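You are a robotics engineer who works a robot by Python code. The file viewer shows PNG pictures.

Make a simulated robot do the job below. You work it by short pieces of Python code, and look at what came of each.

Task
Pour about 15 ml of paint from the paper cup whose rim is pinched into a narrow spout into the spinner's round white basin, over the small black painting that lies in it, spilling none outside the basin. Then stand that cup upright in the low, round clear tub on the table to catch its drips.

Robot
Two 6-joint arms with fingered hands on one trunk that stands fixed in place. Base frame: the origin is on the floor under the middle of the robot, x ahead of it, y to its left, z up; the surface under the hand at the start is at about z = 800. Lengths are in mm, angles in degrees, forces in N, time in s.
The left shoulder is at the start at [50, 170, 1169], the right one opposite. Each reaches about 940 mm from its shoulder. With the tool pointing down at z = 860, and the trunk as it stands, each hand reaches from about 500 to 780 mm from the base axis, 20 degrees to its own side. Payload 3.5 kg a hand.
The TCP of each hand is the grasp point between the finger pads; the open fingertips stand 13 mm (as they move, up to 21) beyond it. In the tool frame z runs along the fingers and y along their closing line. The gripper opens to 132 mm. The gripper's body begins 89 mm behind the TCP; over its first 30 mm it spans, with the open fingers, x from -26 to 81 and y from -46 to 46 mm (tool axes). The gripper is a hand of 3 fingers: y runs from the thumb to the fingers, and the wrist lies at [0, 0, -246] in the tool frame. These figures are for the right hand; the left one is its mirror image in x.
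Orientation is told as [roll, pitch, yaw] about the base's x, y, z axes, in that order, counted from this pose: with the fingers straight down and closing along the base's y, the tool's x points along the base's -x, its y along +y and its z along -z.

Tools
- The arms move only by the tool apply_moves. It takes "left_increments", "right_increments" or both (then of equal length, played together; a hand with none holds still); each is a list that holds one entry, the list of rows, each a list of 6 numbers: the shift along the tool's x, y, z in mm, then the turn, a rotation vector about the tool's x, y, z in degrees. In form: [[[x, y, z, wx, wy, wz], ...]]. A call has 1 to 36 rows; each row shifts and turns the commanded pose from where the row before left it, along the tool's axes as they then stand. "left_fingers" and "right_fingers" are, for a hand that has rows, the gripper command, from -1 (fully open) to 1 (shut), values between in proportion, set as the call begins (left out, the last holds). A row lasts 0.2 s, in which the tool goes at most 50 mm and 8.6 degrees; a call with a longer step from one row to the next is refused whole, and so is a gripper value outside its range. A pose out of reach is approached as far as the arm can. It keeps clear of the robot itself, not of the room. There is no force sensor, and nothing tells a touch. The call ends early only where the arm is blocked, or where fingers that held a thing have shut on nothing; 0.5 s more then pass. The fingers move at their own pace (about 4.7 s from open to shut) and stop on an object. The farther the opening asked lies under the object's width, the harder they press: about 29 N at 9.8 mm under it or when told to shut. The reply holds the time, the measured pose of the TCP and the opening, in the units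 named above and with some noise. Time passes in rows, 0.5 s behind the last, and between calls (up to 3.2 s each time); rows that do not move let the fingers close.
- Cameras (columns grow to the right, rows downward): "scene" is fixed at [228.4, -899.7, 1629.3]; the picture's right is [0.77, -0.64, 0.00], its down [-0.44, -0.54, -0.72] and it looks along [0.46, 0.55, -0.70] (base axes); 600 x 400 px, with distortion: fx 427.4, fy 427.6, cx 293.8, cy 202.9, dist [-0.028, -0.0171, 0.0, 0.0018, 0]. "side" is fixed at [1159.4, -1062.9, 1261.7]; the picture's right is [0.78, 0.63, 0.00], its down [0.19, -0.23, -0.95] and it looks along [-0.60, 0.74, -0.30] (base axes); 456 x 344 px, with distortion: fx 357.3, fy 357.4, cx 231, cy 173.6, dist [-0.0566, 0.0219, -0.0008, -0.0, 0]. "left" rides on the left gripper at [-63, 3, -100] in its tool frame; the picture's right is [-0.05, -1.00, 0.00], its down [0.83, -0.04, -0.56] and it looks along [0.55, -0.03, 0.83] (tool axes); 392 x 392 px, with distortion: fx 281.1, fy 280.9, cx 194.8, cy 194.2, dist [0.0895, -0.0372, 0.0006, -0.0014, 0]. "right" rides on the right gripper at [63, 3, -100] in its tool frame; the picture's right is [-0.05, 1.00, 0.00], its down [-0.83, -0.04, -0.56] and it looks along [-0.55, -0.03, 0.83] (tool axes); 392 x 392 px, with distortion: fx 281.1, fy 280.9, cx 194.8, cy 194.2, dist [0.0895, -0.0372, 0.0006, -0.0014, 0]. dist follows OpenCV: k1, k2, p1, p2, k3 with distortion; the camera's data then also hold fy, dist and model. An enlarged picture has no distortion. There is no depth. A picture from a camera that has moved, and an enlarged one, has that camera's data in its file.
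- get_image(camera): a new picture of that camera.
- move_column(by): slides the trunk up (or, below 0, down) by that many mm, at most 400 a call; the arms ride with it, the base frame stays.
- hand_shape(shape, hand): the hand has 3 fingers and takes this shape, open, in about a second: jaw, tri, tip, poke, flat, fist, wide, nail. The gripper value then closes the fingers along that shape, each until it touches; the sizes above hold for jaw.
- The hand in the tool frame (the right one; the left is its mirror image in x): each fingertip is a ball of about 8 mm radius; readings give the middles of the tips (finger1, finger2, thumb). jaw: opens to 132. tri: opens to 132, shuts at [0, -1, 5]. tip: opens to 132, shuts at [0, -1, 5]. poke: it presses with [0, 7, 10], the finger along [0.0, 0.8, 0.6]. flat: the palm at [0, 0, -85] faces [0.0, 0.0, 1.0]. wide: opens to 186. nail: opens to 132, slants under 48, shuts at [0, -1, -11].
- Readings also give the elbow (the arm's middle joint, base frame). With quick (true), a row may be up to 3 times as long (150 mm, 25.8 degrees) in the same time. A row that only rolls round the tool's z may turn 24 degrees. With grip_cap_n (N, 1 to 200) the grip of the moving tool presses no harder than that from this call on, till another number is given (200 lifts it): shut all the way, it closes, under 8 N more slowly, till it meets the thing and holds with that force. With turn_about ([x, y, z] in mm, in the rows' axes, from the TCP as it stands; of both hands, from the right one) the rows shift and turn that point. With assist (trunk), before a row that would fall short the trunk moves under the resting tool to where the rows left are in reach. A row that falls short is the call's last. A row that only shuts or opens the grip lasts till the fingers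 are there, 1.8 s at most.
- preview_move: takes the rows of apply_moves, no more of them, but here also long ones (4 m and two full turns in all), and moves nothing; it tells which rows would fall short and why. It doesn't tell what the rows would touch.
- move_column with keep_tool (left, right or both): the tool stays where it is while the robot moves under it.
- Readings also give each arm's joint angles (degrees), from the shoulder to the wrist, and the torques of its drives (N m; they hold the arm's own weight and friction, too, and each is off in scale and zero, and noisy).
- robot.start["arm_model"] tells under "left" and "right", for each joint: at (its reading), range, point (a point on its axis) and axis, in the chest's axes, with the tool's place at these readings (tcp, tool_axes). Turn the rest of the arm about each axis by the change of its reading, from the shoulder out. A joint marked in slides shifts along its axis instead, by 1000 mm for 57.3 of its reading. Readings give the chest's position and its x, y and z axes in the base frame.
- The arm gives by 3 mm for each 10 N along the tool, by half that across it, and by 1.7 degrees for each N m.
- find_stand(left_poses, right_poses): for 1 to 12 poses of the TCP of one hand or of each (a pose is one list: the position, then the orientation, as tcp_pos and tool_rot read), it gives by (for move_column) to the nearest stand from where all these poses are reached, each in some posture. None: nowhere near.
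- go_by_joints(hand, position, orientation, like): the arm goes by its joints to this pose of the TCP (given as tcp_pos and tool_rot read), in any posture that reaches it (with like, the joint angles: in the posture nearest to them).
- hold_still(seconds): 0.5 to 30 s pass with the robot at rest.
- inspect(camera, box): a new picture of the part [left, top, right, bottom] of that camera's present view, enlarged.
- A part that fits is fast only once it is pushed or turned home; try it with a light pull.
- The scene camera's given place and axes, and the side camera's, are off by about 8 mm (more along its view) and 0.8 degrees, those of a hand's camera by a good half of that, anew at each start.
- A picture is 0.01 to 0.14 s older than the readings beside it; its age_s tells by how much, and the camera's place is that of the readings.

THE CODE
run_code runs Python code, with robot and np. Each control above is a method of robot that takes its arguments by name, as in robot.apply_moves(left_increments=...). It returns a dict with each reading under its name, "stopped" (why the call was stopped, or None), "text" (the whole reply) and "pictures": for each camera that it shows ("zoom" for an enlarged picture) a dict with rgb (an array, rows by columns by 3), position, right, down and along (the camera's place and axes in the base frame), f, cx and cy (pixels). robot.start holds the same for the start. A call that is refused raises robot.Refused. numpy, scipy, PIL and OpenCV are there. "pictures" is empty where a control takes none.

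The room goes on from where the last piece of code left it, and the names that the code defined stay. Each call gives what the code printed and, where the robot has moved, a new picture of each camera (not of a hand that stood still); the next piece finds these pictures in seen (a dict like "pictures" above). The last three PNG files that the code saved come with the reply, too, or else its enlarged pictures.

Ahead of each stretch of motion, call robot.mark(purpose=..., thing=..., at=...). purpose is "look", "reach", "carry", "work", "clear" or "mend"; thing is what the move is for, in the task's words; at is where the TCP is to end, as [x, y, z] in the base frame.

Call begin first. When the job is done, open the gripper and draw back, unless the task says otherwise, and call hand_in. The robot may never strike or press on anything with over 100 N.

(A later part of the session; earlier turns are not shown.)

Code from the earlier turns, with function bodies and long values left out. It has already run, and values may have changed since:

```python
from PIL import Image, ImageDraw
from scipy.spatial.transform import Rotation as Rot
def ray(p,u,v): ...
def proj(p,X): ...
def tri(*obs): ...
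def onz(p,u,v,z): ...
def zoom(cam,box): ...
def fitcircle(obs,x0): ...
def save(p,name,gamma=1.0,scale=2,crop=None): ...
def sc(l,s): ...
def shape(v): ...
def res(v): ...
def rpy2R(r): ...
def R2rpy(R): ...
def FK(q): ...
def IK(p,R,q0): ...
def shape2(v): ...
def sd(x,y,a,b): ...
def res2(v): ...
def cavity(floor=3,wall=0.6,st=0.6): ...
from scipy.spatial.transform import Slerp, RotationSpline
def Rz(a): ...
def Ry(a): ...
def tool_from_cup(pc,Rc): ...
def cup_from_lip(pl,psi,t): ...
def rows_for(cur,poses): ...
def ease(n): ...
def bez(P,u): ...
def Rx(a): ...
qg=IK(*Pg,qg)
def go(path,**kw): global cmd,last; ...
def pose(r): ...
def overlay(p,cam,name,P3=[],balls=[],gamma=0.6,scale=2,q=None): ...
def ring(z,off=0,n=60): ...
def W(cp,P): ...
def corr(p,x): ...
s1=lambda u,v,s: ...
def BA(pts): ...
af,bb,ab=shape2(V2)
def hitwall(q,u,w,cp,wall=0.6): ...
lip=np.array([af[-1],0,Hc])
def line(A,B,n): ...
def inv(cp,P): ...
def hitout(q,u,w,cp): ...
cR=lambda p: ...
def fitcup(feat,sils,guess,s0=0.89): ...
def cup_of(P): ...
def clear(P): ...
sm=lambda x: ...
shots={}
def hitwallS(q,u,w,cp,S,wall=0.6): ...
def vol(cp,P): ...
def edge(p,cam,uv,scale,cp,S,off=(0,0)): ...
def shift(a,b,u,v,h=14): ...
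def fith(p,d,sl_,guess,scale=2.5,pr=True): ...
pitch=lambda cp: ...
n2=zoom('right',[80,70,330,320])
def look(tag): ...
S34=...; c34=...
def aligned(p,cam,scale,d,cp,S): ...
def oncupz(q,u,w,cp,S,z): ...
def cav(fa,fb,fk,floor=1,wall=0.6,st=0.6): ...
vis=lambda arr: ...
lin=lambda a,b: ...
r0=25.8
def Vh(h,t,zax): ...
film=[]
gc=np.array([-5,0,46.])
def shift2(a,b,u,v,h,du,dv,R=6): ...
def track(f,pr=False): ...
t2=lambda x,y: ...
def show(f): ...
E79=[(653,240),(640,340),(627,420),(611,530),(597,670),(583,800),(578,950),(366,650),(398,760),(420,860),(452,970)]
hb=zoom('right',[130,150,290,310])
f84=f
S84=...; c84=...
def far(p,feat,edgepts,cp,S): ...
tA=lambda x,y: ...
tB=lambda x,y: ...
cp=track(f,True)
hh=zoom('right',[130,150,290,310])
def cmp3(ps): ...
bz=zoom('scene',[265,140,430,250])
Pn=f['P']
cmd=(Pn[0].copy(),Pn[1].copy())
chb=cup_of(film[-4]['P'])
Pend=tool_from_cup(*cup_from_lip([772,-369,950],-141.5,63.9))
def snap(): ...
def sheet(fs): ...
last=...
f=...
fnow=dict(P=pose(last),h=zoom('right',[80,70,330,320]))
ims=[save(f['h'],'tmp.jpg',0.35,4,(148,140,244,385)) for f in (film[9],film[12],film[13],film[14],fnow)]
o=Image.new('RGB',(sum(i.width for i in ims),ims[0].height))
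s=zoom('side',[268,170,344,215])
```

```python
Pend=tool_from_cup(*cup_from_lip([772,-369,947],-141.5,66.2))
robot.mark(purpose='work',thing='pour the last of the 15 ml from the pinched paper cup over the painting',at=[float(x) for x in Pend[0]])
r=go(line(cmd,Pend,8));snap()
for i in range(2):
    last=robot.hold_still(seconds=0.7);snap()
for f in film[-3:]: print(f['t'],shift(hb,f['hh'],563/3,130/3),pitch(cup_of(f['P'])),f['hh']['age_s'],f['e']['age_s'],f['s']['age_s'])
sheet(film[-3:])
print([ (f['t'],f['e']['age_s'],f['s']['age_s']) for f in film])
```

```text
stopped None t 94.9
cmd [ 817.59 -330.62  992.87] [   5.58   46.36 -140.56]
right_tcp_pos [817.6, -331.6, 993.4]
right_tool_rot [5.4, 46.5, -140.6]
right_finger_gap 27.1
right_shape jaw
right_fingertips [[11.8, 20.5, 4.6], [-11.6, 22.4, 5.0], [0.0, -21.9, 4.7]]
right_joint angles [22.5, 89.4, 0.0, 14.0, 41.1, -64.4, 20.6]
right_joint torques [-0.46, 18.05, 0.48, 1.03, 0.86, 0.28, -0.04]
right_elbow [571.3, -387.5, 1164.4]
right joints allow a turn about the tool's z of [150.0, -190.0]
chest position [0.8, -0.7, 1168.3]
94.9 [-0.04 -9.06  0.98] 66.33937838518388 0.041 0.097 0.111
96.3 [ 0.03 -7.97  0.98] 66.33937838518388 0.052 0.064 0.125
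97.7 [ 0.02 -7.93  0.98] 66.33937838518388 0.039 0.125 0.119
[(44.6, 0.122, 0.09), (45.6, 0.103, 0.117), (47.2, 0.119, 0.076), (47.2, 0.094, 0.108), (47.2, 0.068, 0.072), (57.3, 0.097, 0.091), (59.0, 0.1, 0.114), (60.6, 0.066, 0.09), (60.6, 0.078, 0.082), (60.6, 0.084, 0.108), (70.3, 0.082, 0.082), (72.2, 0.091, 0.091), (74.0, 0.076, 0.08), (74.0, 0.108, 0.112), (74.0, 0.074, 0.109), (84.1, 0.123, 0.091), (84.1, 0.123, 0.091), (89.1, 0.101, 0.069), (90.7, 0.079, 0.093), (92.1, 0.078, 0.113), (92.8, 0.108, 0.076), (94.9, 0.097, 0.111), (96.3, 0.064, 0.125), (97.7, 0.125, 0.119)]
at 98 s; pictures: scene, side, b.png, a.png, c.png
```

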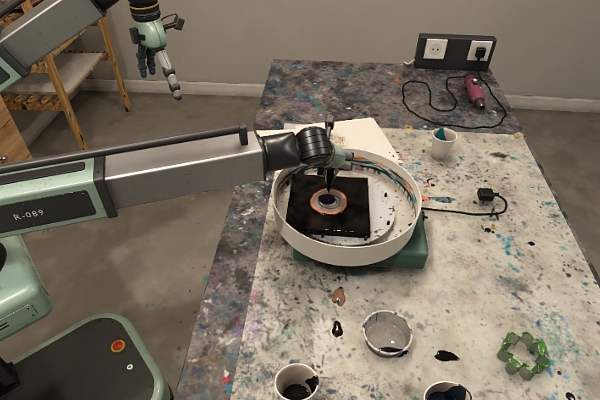

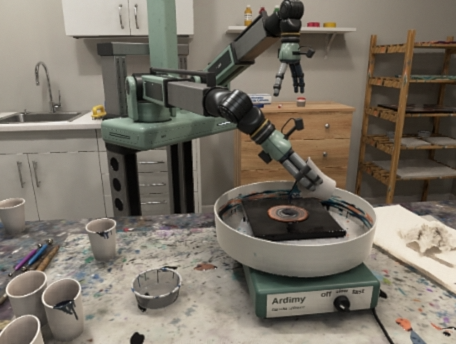

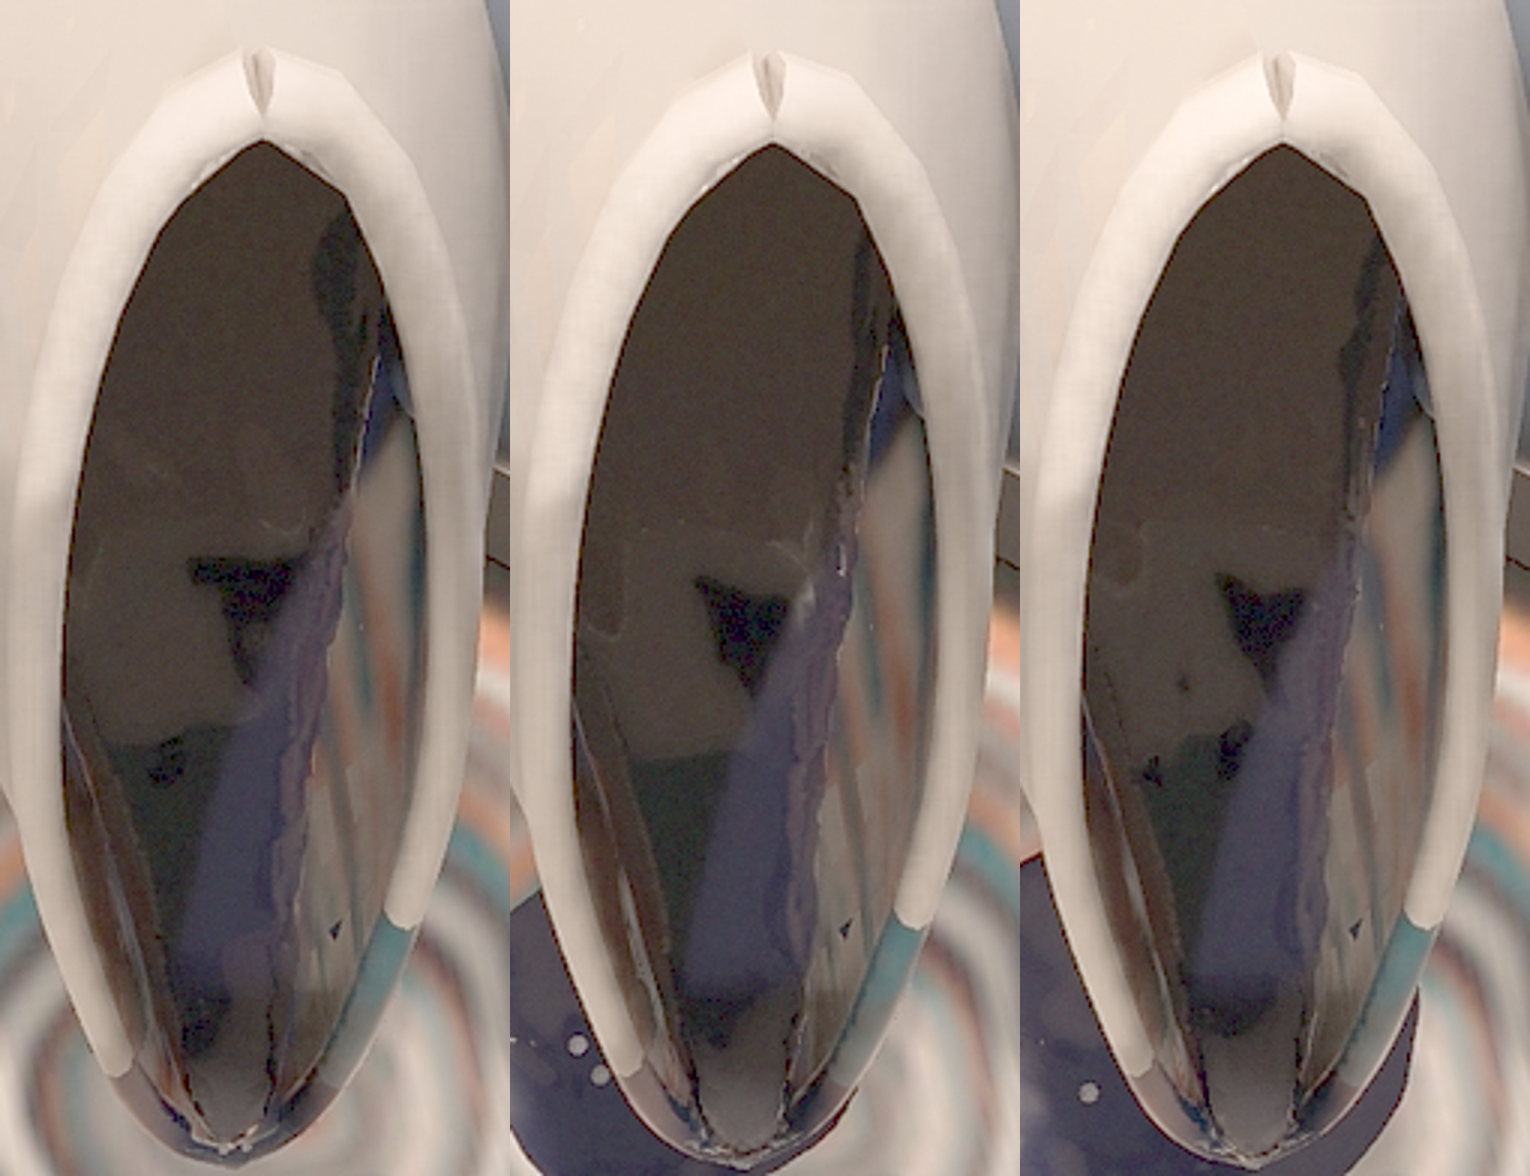

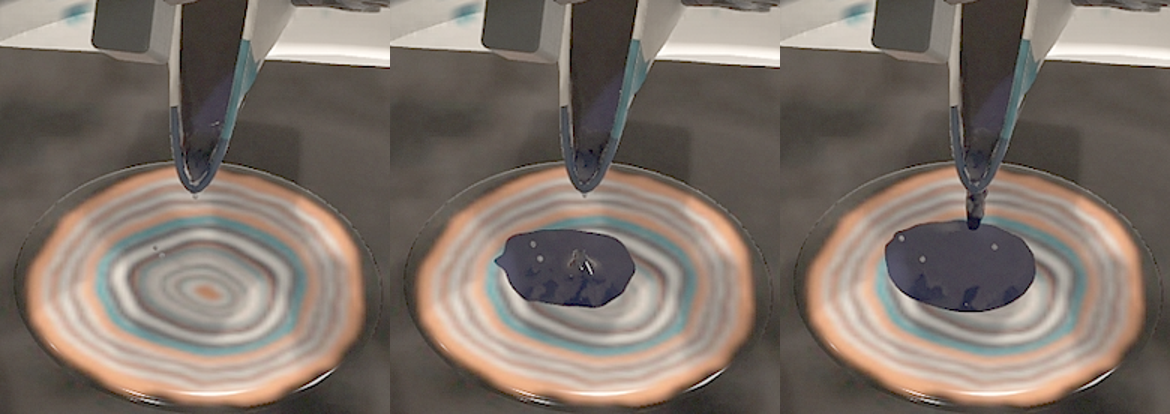

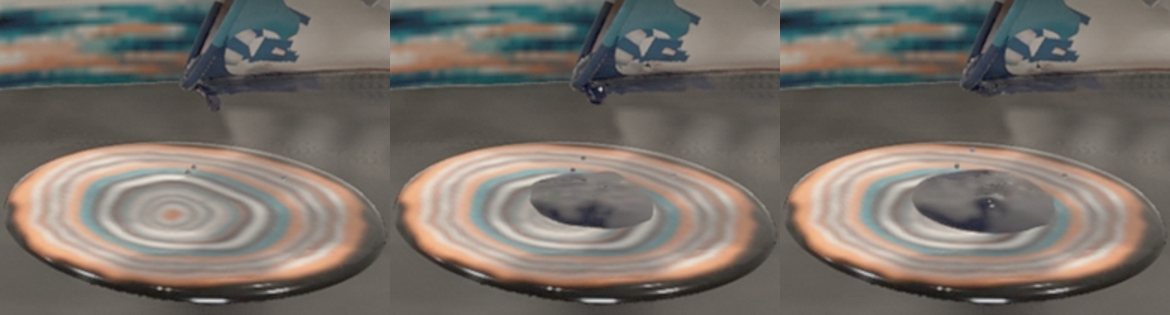

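```python
Pend=tool_from_cup(*cup_from_lip([772,-369,944],-141.5,69))
robot.mark(purpose='work',thing='pour paint from the pinched paper cup over the painting',at=[float(x) for x in Pend[0]])
r=go(line(cmd,Pend,8));snap()
for i in range(2):
    last=robot.hold_still(seconds=0.7);snap()
for f in film[-3:]: print(f['t'],shift(hb,f['hh'],563/3,130/3),pitch(cup_of(f['P'])))
sheet(film[-3:])
HY2={'visual':cav(vis(af),vis(bb),vis(ab),4.5,st=0.8),'loft':cav(lin(r0,58.6),lin(r0,11.1),lin(r0,52.4),4.5,st=0.8),'hull':cav(lin(r0,58.6),vis(bb),lin(r0,52.4),4.5,st=0.8)}
def fpose(f,key):
    d=(shift(hb,f['hh'],563/3,130/3)[1]/11.4) if key=='hh' else (shift(n2,f['h'],493/2.5,355/2.5)[1]-11)/7.3
    pc,Rc=cup_of(f['P']);Q=Ry(d);return pc+Rc@(gc-Q@gc),Rc@Q
def measure(f,key,uv):
    cp=fpose(f,key);up=cp[1][2].copy();up[1]=0;fw=np.array([up[2],0,-up[0]])
    P=np.array([hitwallS(cR(f[key]),u,w,cp,S84) for u,w in uv]);s=P@fw;h=(P-lip)@up
    print('t',f['t'],'tilt %.1f'%pitch(cp));print('  z',P[:,2].round(0),'\n  y',P[:,1].round(1),'\n  h',h.round(1))
    R=P[:,1]>0;o=np.argsort(s[R]);out={}
    for k,(G,dv) in HY2.items(): out[k]=round(float(((G-lip)@up<np.interp(G@fw,s[R][o],h[R][o])).sum()*dv),1)
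    print('  V',out)
m4=lambda l:[((x+.5)/4-.5+148,(y+.5)/4-.5+140) for x,y in l]
m3=lambda l,j:[((x-510*j+.5)/3-.5+100,(y+.5)/3-.5) for x,y in l]
m25=lambda l,j:[((x-350*j+.5)/2.5-.5+130,(y+.5)/2.5-.5+100) for x,y in l]
measure(film[4],'h',m25([(765,425),(785,485),(868,550),(885,480),(905,380),(925,290)],2))
measure(film[7],'h',m25([(927,290),(917,350),(906,430),(899,500),(892,580),(884,640),(768,470),(790,540)],2))
measure(film[9],'h',m4([(303,270),(283,340),(271,400),(257,500),(248,600),(240,700),(230,830),(35,565),(70,680)]))
measure(film[13],'h',m4([(302,190),(288,250),(275,340),(269,400),(254,500),(240,600),(234,700),(224,830),(35,560),(75,690)]))
measure(film[14],'h',m4([(280,150),(265,250),(251,340),(245,400),(238,500),(222,600),(218,700),(210,830),(35,510)]))
measure(film[21],'hh',m3([(386,300),(370,400),(355,490),(340,600),(322,700),(305,800),(298,900),(283,1000),(66,715)],0))
measure(film[23],'hh',m3([(1400,290),(1382,400),(1371,490),(1358,600),(1342,700),(1330,800),(1325,900),(1310,1000),(1086,715),(1120,800)],2))
```

```text
stopped None t 100.6
cmd [ 815.78 -332.06  992.72] [   5.65   49.16 -140.51]
right_tcp_pos [814.5, -332.4, 994.1]
right_tool_rot [5.5, 49.3, -140.7]
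right_finger_gap 27.1
right_shape jaw
right_fingertips [[11.8, 20.5, 4.6], [-11.6, 22.4, 5.0], [0.0, -21.9, 4.7]]
right_joint angles [23.4, 88.7, 0.0, 13.7, 44.5, -63.5, 18.2]
right_joint torques [-0.65, 17.64, 0.44, 0.26, 0.88, 0.37, -0.06]
right_elbow [565.4, -394.5, 1154.2]
right joints allow a turn about the tool's z of [150.0, -190.0]
chest position [0.7, -0.7, 1168.3]
100.6 [ 0.02 -7.45  0.97] 69.14015220819323
101.9 [ 0.   -7.47  0.96] 69.14015220819323
102.6 [-0.13  4.98  0.97] 69.14015220819323
t 47.2 tilt 54.3
  z [55. 61. 70. 63. 53. 44.] 
  y [-9.1 -6.6  6.   9.6 14.3 18.8] 
  h [1.5 1.5 3.  4.6 5.1 5.4]
  V {'visual': 33.1, 'loft': 36.8, 'hull': 48.1}
t 60.6 tilt 58.5
  z [42. 48. 57. 65. 74. 79. 61. 69.] 
  y [ 16.9  14.3  11.3   9.1   6.8   4.8 -11.3  -8.8] 
  h [6.7 6.7 6.5 6.6 6.3 4.8 7.8 7.5]
  V {'visual': 22.5, 'loft': 28.2, 'hull': 36.9}
t 60.6 tilt 58.6
  z [40. 44. 48. 55. 62. 69. 78. 59. 67.] 
  y [ 18.3  15.7  13.9  11.5   9.6   7.9   5.7 -11.4  -8.9] 
  h [7.1 6.6 6.4 6.2 6.3 6.3 5.9 7.  6.9]
  V {'visual': 23.2, 'loft': 28.8, 'hull': 37.7}
t 74.0 tilt 61.8
  z [33. 38. 45. 49. 56. 63. 70. 79. 58. 67.] 
  y [21.  18.9 16.6 15.3 12.8 10.5  8.9  6.7 -9.8 -6.9] 
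  h [10.5 10.2 10.4 10.5  9.9  9.2  9.5  9.   7.2  5.9]
  V {'visual': 22.9, 'loft': 28.6, 'hull': 37.6}
t 74.0 tilt 62.6
  z [29. 37. 44. 48. 55. 62. 69. 78. 54.] 
  y [19.7 16.9 14.4 13.2 11.4  8.9  7.5  5.5 -9.4] 
  h [8.2 8.8 8.9 8.9 8.8 7.6 7.4 6.4 6.9]
  V {'visual': 15.0, 'loft': 21.8, 'hull': 28.8}
t 94.9 tilt 65.5
  z [33. 40. 45. 52. 58. 63. 69. 75. 58.] 
  y [ 19.7  17.3  15.1  12.9  10.5   8.3   6.9   4.9 -11.6] 
  h [13.1 13.  12.4 11.5 10.1  8.5  7.6  5.6 11.2]
  V {'visual': 16.7, 'loft': 23.2, 'hull': 30.8}
t 97.7 tilt 65.6
  z [32. 39. 45. 52. 58. 63. 69. 75. 58. 63.] 
  y [ 19.2  16.5  14.7  12.6  10.4   8.6   7.3   5.3 -11.8  -9.5] 
  h [12.4 12.3 12.1 11.3 10.   8.8  8.2  6.1 11.5  9.8]
  V {'visual': 15.2, 'loft': 22.0, 'hull': 29.1}
at 103 s; pictures: scene, side, b.png, a.png, c.png
```

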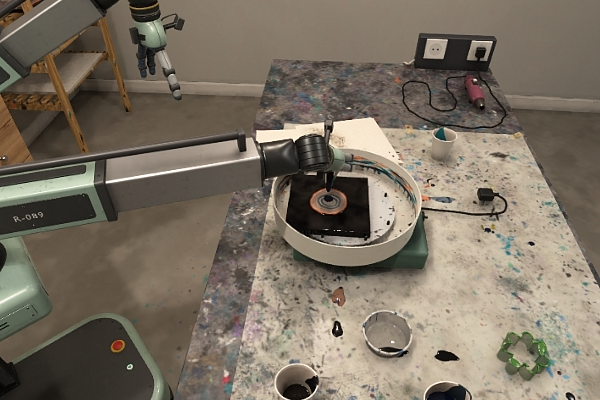

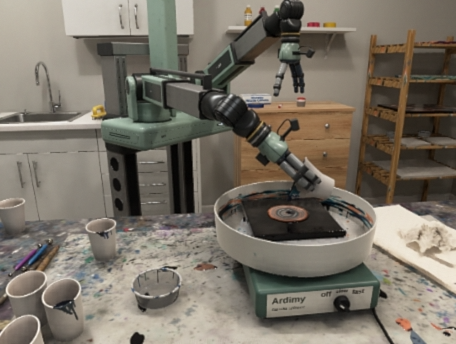

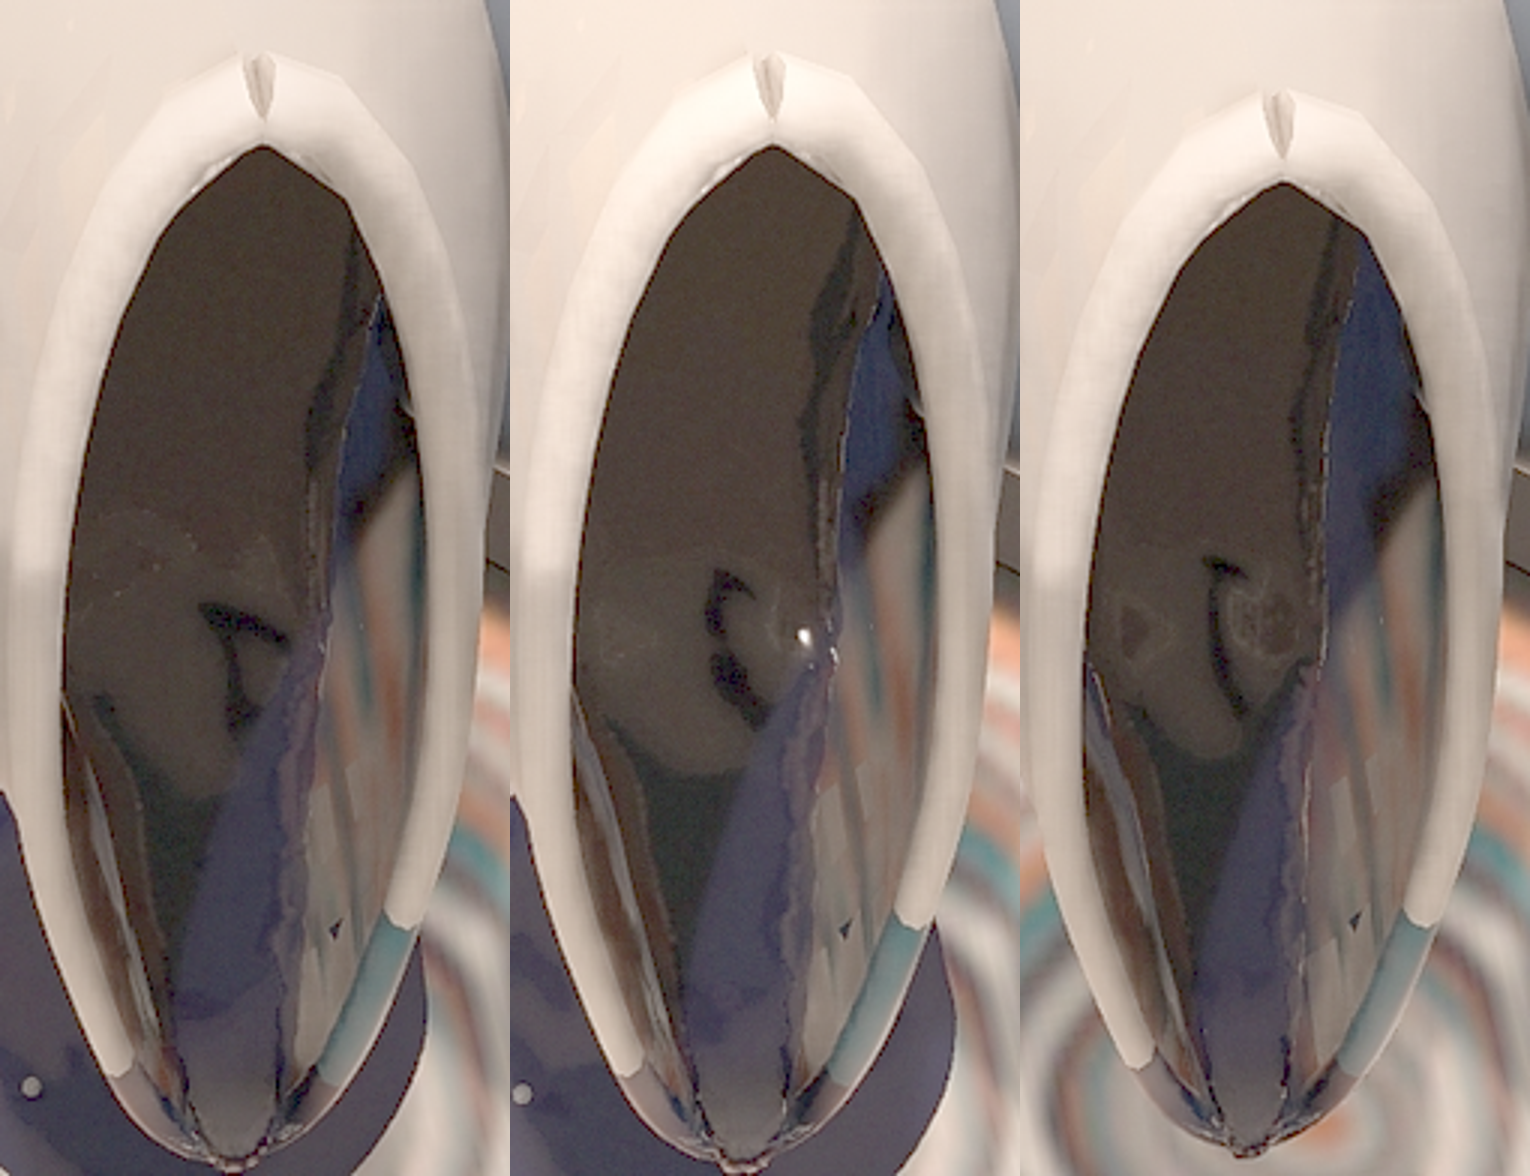

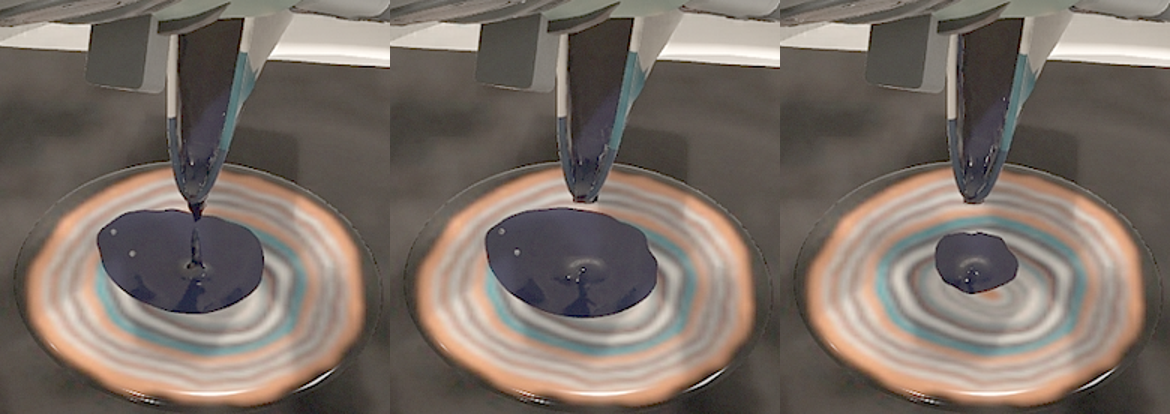

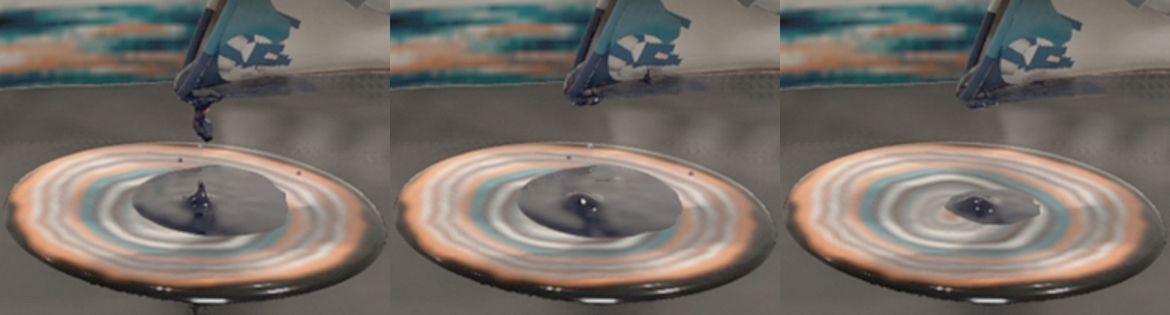

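```python
HY2['loft2']=cav(lin(r0,58.6),lin(r0,11.1),lin(r0,52.4),3,wall=2,st=0.8)
def measure(f,key,uv,pr=False):
    cp=fpose(f,key);up=cp[1][2].copy();up[1]=0;fw=np.array([up[2],0,-up[0]])
    P=np.array([hitwallS(cR(f[key]),u,w,cp,S84) for u,w in uv]);s=P@fw;h=(P-lip)@up
    R=P[:,1]>0;o=np.argsort(s[R]);out={}
    bias=np.mean(h[~R]-np.interp(s[~R],s[R][o],h[R][o]))/2
    for k,(G,dv) in HY2.items(): out[k]=round(float(((G-lip)@up<np.interp(G@fw,s[R][o],h[R][o])+bias).sum()*dv),1)
    print('t',f['t'],'tilt %.1f bias %.1f'%(pitch(cp),bias),out,h.round(1) if pr else '')
print({k:round(float((G[:,2]<19).sum()*dv),1) for k,(G,dv) in HY2.items()})
measure(film[4],'h',m25([(765,425),(785,485),(868,550),(885,480),(905,380),(925,290)],2))
measure(film[7],'h',m25([(927,290),(917,350),(906,430),(899,500),(892,580),(884,640),(768,470),(790,540)],2))
measure(film[9],'h',m4([(303,270),(283,340),(271,400),(257,500),(248,600),(240,700),(230,830),(35,565),(70,680)]))
measure(film[13],'h',m4([(302,190),(288,250),(275,340),(269,400),(254,500),(240,600),(234,700),(224,830),(35,560),(75,690)]))
measure(film[21],'hh',m3([(386,300),(370,400),(355,490),(340,600),(322,700),(305,800),(298,900),(283,1000),(66,715)],0))
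measure(film[23],'hh',m3([(1400,290),(1382,400),(1371,490),(1358,600),(1342,700),(1330,800),(1325,900),(1310,1000),(1086,715),(1120,800)],2))
measure(film[24],'hh',m3([(380,300),(350,400),(338,490),(331,600),(322,700),(305,800),(303,900),(295,1000),(65,700),(95,800)],0),True)
measure(film[25],'hh',m3([(882,285),(853,350),(845,440),(838,550),(837,640),(828,720),(812,800),(810,900),(797,1000),(575,700),(605,800)],1),True)
print('still pictures')
measure(film[14],'h',m4([(280,150),(265,250),(251,340),(245,400),(238,500),(222,600),(218,700),(210,830),(35,510)]))
measure(film[20],'hh',m3([(1378,260),(1360,350),(1340,440),(1330,540),(1310,660),(1293,760),(1280,880),(1278,1000),(1087,650),(1130,770)],2))
measure(film[26],'hh',m3([(1362,250),(1340,330),(1328,420),(1325,520),(1325,640),(1312,720),(1305,820),(1305,920),(1292,1030),(1090,670),(1120,770)],2),True)
```

```text
{'visual': 32.5, 'loft': 30.9, 'hull': 36.2, 'loft2': 30.4}
t 47.2 tilt 54.3 bias -1.6 {'visual': 27.7, 'loft': 32.3, 'hull': 42.1, 'loft2': 29.4} 
t 60.6 tilt 58.5 bias 0.6 {'visual': 24.3, 'loft': 29.7, 'hull': 39.0, 'loft2': 26.4} 
t 60.6 tilt 58.6 bias 0.3 {'visual': 24.3, 'loft': 29.7, 'hull': 38.9, 'loft2': 26.4} 
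t 74.0 tilt 61.8 bias -1.5 {'visual': 18.6, 'loft': 25.0, 'hull': 32.8, 'loft2': 21.7} 
t 94.9 tilt 65.5 bias 0.5 {'visual': 18.1, 'loft': 24.4, 'hull': 32.4, 'loft2': 21.2} 
t 97.7 tilt 65.6 bias 0.5 {'visual': 16.6, 'loft': 23.2, 'hull': 30.8, 'loft2': 20.0} 
t 100.6 tilt 68.5 bias -0.6 {'visual': 16.5, 'loft': 23.1, 'hull': 30.7, 'loft2': 19.8} [17.  15.3 14.5 13.9 12.9 11.1 10.9  9.7 11.9 10.5]
t 101.9 tilt 68.5 bias -0.3 {'visual': 14.6, 'loft': 21.5, 'hull': 28.5, 'loft2': 18.3} [16.  14.3 14.2 13.6 13.3 12.4 10.7 10.2  8.1 12.1 10.6]
still pictures
t 74.0 tilt 62.6 bias -0.9 {'visual': 12.6, 'loft': 19.6, 'hull': 25.9, 'loft2': 16.7} 
t 92.8 tilt 64.0 bias 0.7 {'visual': 12.3, 'loft': 19.2, 'hull': 25.4, 'loft2': 16.4} 
t 102.6 tilt 69.6 bias -0.0 {'visual': 9.7, 'loft': 17.0, 'hull': 22.7, 'loft2': 14.0} [14.7 13.9 13.5 13.1 12.3 10.8  9.4  8.7  6.  12.  10.3]
at 103 s; pictures: none, as the robot has not moved
```

```python
Pend=tool_from_cup(*cup_from_lip([772,-369,941],-141.5,72.3))
robot.mark(purpose='work',thing='pour the last of the 15 ml from the pinched paper cup over the painting',at=[float(x) for x in Pend[0]])
r=go(line(cmd,Pend,10));snap()
last=robot.hold_still(seconds=0.6);snap()
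for f in film[-2:]: print(f['t'],shift(hb,f['hh'],563/3,130/3),pitch(cup_of(f['P'])))
sheet([film[25]]+film[-2:]);print(len(film))
```

```text
stopped None t 104.7
cmd [ 813.51 -333.87  992.94] [   5.74   52.46 -140.44]
right_tcp_pos [812.8, -333.0, 992.8]
right_tool_rot [5.5, 52.5, -140.7]
right_finger_gap 27.1
right_shape jaw
right_fingertips [[11.8, 20.5, 4.6], [-11.6, 22.4, 5.0], [0.0, -21.9, 4.7]]
right_joint angles [24.2, 87.8, 0.0, 13.5, 48.4, -62.6, 15.7]
right_joint torques [-0.65, 17.55, 0.48, 0.36, 0.9, 0.23, -0.03]
right_elbow [556.9, -399.5, 1147.5]
right joints allow a turn about the tool's z of [150.0, -180.0]
chest position [0.8, -0.7, 1168.3]
104.7 [-0.12 -7.04  0.97] 72.33941293008509
105.9 [-0.03 -7.01  0.96] 72.33793559551172
29
at 106 s; pictures: scene, right, side, b.png, a.png, c.png
```

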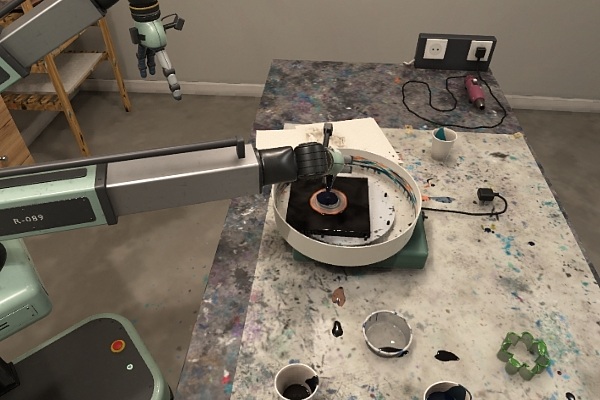

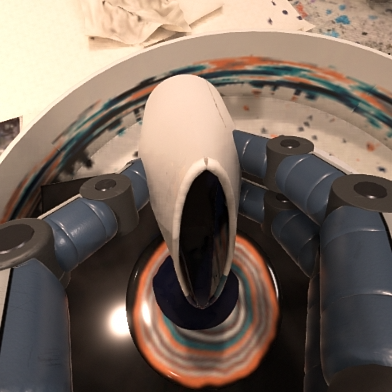

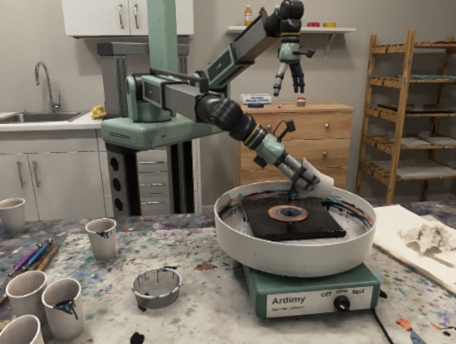

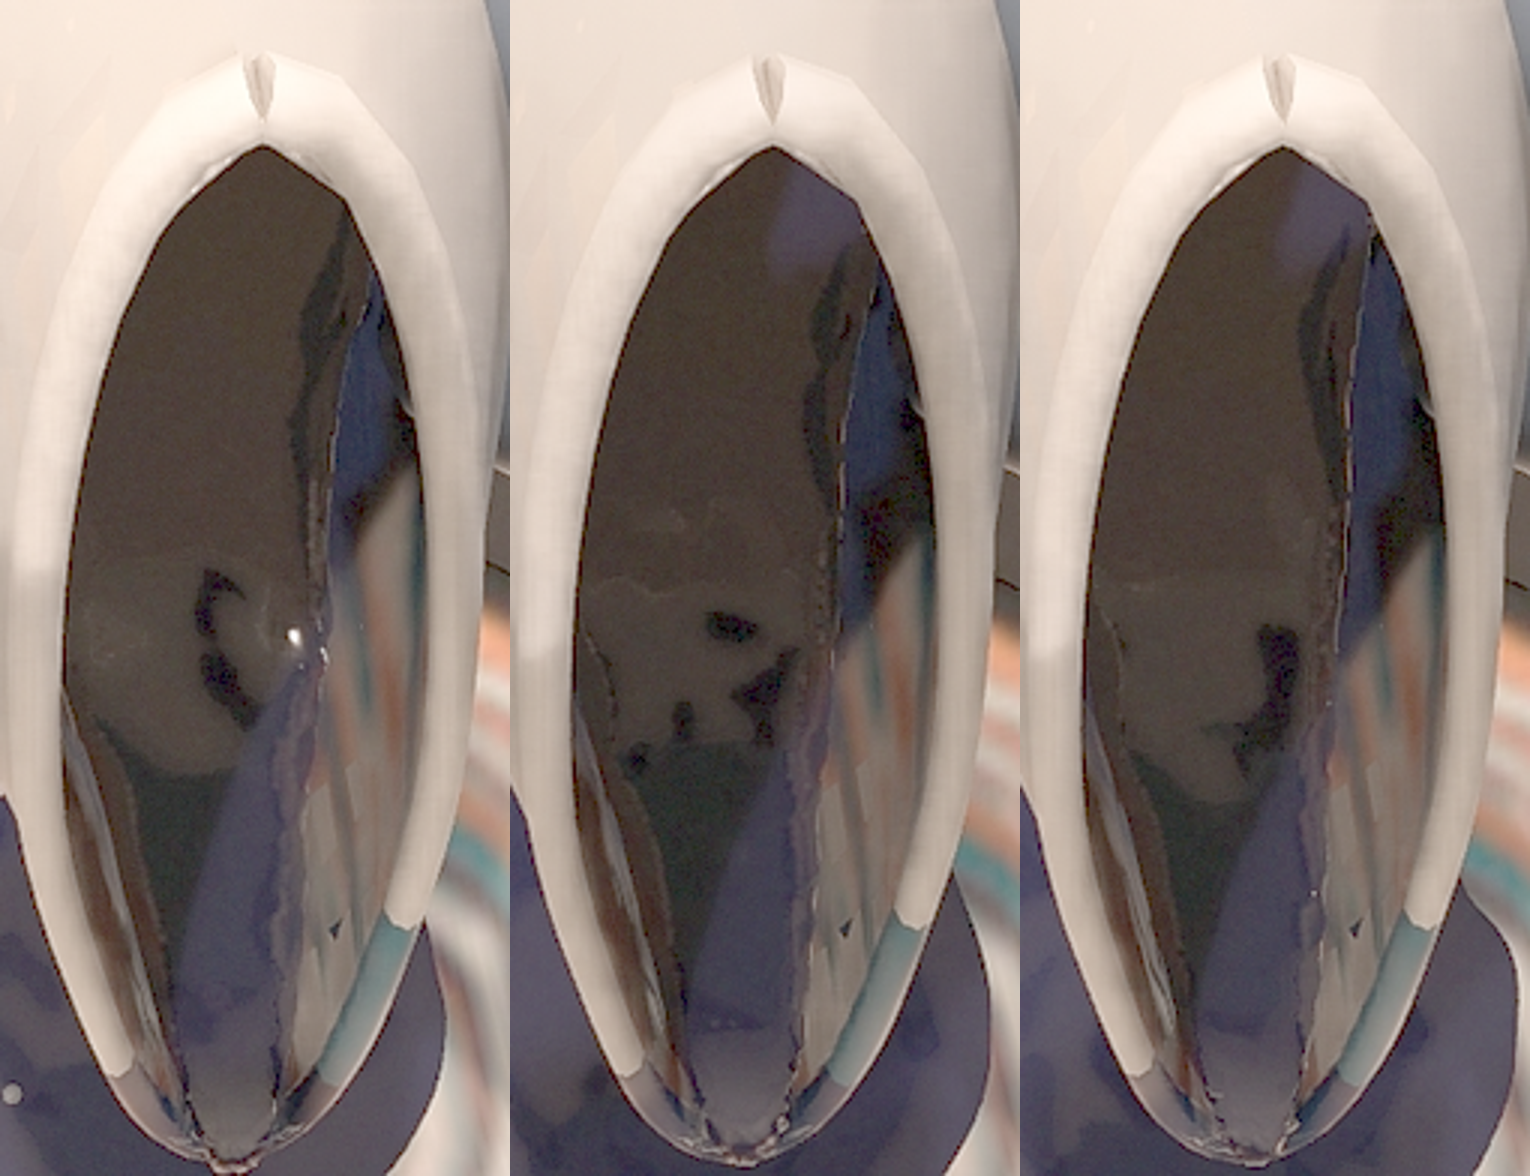

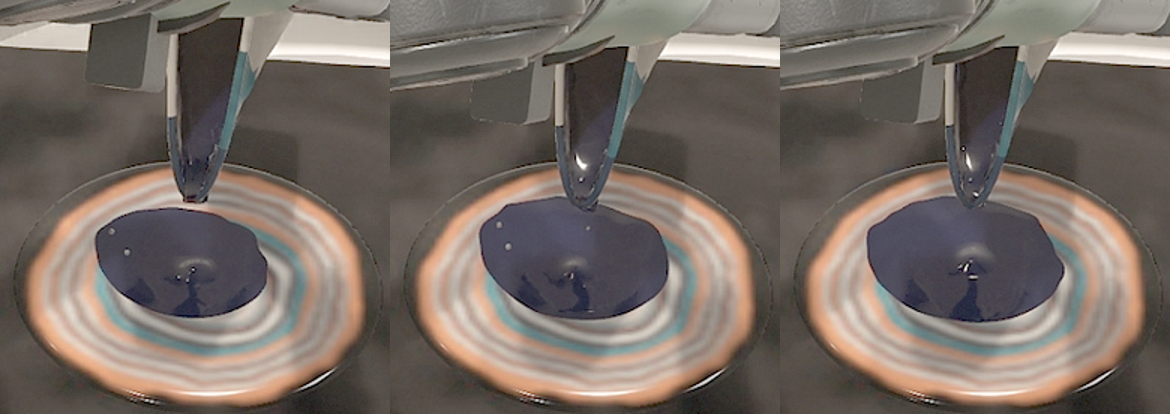

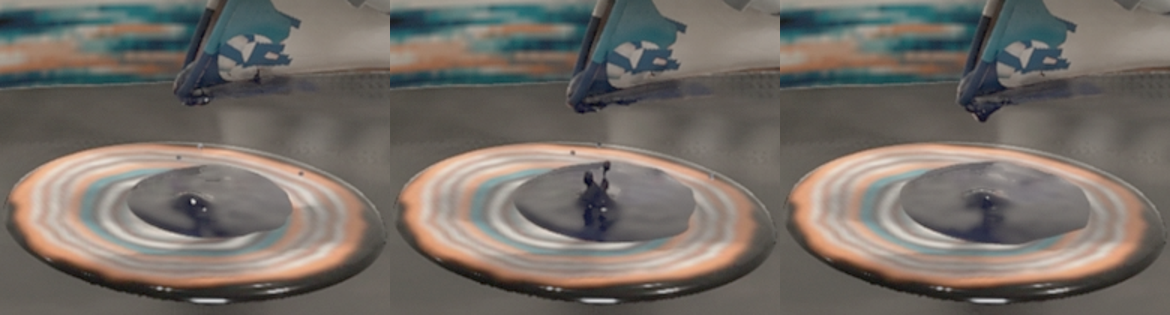

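```python
measure(film[27],'hh',m3([(878,270),(855,340),(843,430),(842,520),(836,640),(828,720),(817,800),(815,900),(808,1000),(577,705),(605,800)],1),True)
measure(film[28],'hh',m3([(1370,235),(1359,330),(1351,420),(1350,500),(1338,640),(1337,720),(1326,800),(1325,900),(1314,1000),(1087,700),(1115,800)],2),True)
```

```text
t 104.7 tilt 71.7 bias -2.6 {'visual': 12.8, 'loft': 20.0, 'hull': 26.4, 'loft2': 16.6} [20.7 19.  18.3 18.1 17.3 16.5 15.3 15.8 15.6 12.2 10.3]
t 105.9 tilt 71.7 bias -2.3 {'visual': 10.6, 'loft': 18.0, 'hull': 23.9, 'loft2': 14.7} [19.  18.6 18.2 18.  16.5 16.4 15.1 15.7 14.3 12.3 10.3]
at 106 s; pictures: none, as the robot has not moved
```

```python
def campose(p):
    A=np.array([p['right'],p['down'],p['along']],float).T;u,_,vt=np.linalg.svd(A);return np.array(p['position'],float),u@vt
K84=campose(film[16]['h']);rel=(inv(K84,c84[0]),K84[1].T@c84[1])
for i in (4,7,13,14,21,23,25,27,28):
    f=film[i];p=f.get('h',f.get('hh'));print(i,inv(f['P'],campose(p)[0]))
def fpose(f,key):
    d=(shift(hb,f['hh'],563/3,130/3)[1]/11.4) if key=='hh' else (shift(n2,f['h'],493/2.5,355/2.5)[1]-11)/7.3
    K=campose(f[key]);pc,Rc=W(K,rel[0]),K[1]@rel[1];Q=Ry(d);return pc+Rc@(gc-Q@gc),Rc@Q
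MS=[(4,'h',m25([(765,425),(785,485),(868,550),(885,480),(905,380),(925,290)],2)),
(7,'h',m25([(927,290),(917,350),(906,430),(899,500),(892,580),(884,640),(768,470),(790,540)],2)),
(9,'h',m4([(303,270),(283,340),(271,400),(257,500),(248,600),(240,700),(230,830),(35,565),(70,680)])),
(13,'h',m4([(302,190),(288,250),(275,340),(269,400),(254,500),(240,600),(234,700),(224,830),(35,560),(75,690)])),
(21,'hh',m3([(386,300),(370,400),(355,490),(340,600),(322,700),(305,800),(298,900),(283,1000),(66,715)],0)),
(23,'hh',m3([(1400,290),(1382,400),(1371,490),(1358,600),(1342,700),(1330,800),(1325,900),(1310,1000),(1086,715),(1120,800)],2)),
(24,'hh',m3([(380,300),(350,400),(338,490),(331,600),(322,700),(305,800),(303,900),(295,1000),(65,700),(95,800)],0)),
(25,'hh',m3([(882,285),(853,350),(845,440),(838,550),(837,640),(828,720),(812,800),(810,900),(797,1000),(575,700),(605,800)],1)),
(27,'hh',m3([(878,270),(855,340),(843,430),(842,520),(836,640),(828,720),(817,800),(815,900),(808,1000),(577,705),(605,800)],1)),
(28,'hh',m3([(1370,235),(1359,330),(1351,420),(1350,500),(1338,640),(1337,720),(1326,800),(1325,900),(1314,1000),(1087,700),(1115,800)],2)),
(14,'h',m4([(280,150),(265,250),(251,340),(245,400),(238,500),(222,600),(218,700),(210,830),(35,510)])),
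(20,'hh',m3([(1378,260),(1360,350),(1340,440),(1330,540),(1310,660),(1293,760),(1280,880),(1278,1000),(1087,650),(1130,770)],2)),
(26,'hh',m3([(1362,250),(1340,330),(1328,420),(1325,520),(1325,640),(1312,720),(1305,820),(1305,920),(1292,1030),(1090,670),(1120,770)],2))]
for i,k,uv in MS:measure(film[i],k,uv,True)
```

```text
4 [  62.48    3.73 -101.85]
7 [ 61.74   1.43 -99.52]
13 [  62.98    2.89 -101.22]
14 [  62.98    2.89 -101.22]
21 [  61.43    1.56 -100.01]
23 [ 61.52   1.4  -99.93]
25 [  60.58    1.98 -101.3 ]
27 [  62.23    3.68 -101.84]
28 [  62.23    3.5  -101.85]
t 47.2 tilt 54.3 bias 0.6 {'visual': 26.9, 'loft': 31.6, 'hull': 41.2, 'loft2': 28.7} [3.6 3.7 1.1 2.2 2.8 2.8]
t 60.6 tilt 58.4 bias 0.8 {'visual': 26.2, 'loft': 31.3, 'hull': 41.1, 'loft2': 28.0} [6.9 6.9 6.7 6.9 6.7 5.  8.5 8.3]
t 60.6 tilt 58.4 bias 0.5 {'visual': 26.0, 'loft': 31.1, 'hull': 40.7, 'loft2': 27.8} [7.4 6.8 6.6 6.3 6.6 6.7 6.2 7.6 7.4]
t 74.0 tilt 61.8 bias 0.7 {'visual': 20.0, 'loft': 26.1, 'hull': 34.4, 'loft2': 22.9} [8.9 8.7 8.9 8.9 8.1 7.3 7.  5.7 9.3 8.4]
t 94.9 tilt 65.6 bias 0.4 {'visual': 19.2, 'loft': 25.4, 'hull': 33.6, 'loft2': 22.0} [13.7 13.5 12.8 11.9 10.5  8.9  8.1  5.9 11.4]
t 97.7 tilt 65.7 bias 0.2 {'visual': 17.5, 'loft': 24.0, 'hull': 31.8, 'loft2': 20.7} [13.2 12.9 12.6 11.8 10.5  9.4  9.   6.8 11.4  9.6]
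t 100.6 tilt 68.6 bias 0.4 {'visual': 16.5, 'loft': 23.1, 'hull': 30.6, 'loft2': 19.8} [16.2 14.6 13.9 13.1 12.1 10.2  9.6  8.1 12.8 11.6]
t 101.9 tilt 68.6 bias 0.4 {'visual': 14.7, 'loft': 21.6, 'hull': 28.6, 'loft2': 18.3} [15.4 13.9 13.7 13.1 12.7 11.7  9.9  9.2  6.9 12.8 11.5]
t 104.7 tilt 71.8 bias 0.4 {'visual': 13.1, 'loft': 20.2, 'hull': 26.9, 'loft2': 16.9} [18.4 17.1 16.4 15.9 14.6 13.3 11.7 10.8  9.1 14.5 12.9]
t 105.9 tilt 71.8 bias 0.4 {'visual': 11.1, 'loft': 18.4, 'hull': 24.6, 'loft2': 15.1} [16.9 16.7 16.3 15.9 13.9 13.2 11.6 10.8  8.5 14.5 12.9]
t 74.0 tilt 62.5 bias 0.6 {'visual': 12.9, 'loft': 19.9, 'hull': 26.3, 'loft2': 17.0} [6.9 7.7 7.8 7.7 7.3 6.1 5.5 4.  8.4]
t 92.8 tilt 64.1 bias 0.7 {'visual': 13.2, 'loft': 20.1, 'hull': 26.5, 'loft2': 17.2} [9.3 9.4 9.  8.7 7.4 6.1 4.6 3.4 9.2 7.5]
t 102.6 tilt 69.7 bias 0.6 {'visual': 9.8, 'loft': 17.1, 'hull': 22.8, 'loft2': 14.1} [14.2 13.5 13.2 12.7 11.8 10.3  8.8  7.8  5.1 12.7 11. ]
at 106 s; pictures: none, as the robot has not moved
```

```python
P1=tool_from_cup(*cup_from_lip([772,-369,941],-141.5,73.0))
P2=tool_from_cup(*cup_from_lip([724,-368,982],-141.5,37))
print(IK(*P2,qg),np.array([clear(P) for P in line(P1,P2,12)]).min(0),max(IK(*P,qg)[3] for P in line(P1,P2,12)))
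assert max(IK(*P,qg)[3] for P in line(P1,P2,12))<15.9
robot.mark(purpose='work',thing='finish the pour and tip the pinched paper cup back',at=[float(x) for x in P2[0]])
r=go(line(cmd,P1,4))
film.append(dict(t=last['t'],P=pose(last),hh=zoom('right',[130,150,290,310])))
sl=Slerp([0,1],Rot.from_matrix([P1[1],P2[1]]))
r=go(line(cmd,P2,12))
last=robot.hold_still(seconds=1.5)
f=snap()
o=Image.new('RGB',(1020,1176))
for j in range(2):o.paste(save(film[-2+j]['hh'],'tmp.jpg',0.4,3,(100,0,270,392)),(510*j,0))
o.save('b.png');print(shift(hb,f['hh'],563/3,130/3))
f['e2']=zoom('scene',[270,135,370,200]);save(f['e2'],'a.png',0.4,3,crop=(150,0,450,396));save(f['s'],'c.png',0.55,2.5)
```

```text
[ 15.16  94.88   0.    15.31  10.93 -80.7   36.  ] [63.55 23.12] 15.305187117885138
stopped None t 107.2
cmd [ 813.01 -334.26  993.6 ] [   5.76   53.16 -140.42]
right_tcp_pos [812.4, -332.9, 992.9]
right_tool_rot [5.9, 53.1, -140.3]
right_finger_gap 27.1
right_shape jaw
right_fingertips [[11.8, 20.5, 4.6], [-11.6, 22.4, 5.0], [0.0, -21.9, 4.7]]
right_joint angles [24.3, 87.6, 0.0, 13.4, 49.2, -62.2, 15.0]
right_joint torques [-0.78, 17.44, 0.57, -0.16, 0.8, 0.3, -0.06]
right_elbow [552.4, -398.0, 1146.0]
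right joints allow a turn about the tool's z of [150.0, -180.0]
chest position [0.7, -0.7, 1168.3]
stopped None t 109.8
cmd [ 781.18 -320.41  992.98] [   5.1    17.16 -140.82]
right_tcp_pos [780.0, -321.4, 993.3]
right_tool_rot [5.1, 17.7, -140.9]
right_finger_gap 27.1
right_shape jaw
right_fingertips [[11.8, 20.5, 4.6], [-11.6, 22.4, 5.0], [0.0, -21.9, 4.7]]
right_joint angles [15.3, 94.9, 0.0, 15.2, 11.3, -80.4, 35.9]
right_joint torques [-1.24, 18.6, 0.45, 3.23, 0.28, 0.25, 0.02]
right_elbow [612.3, -321.9, 1217.7]
right joints allow a turn about the tool's z of [130.0, -200.0]
chest position [0.8, -0.5, 1168.3]
[ 0.07 -5.58  0.9 ]
at 111 s; pictures: scene, right, side, b.png, a.png, c.png
```

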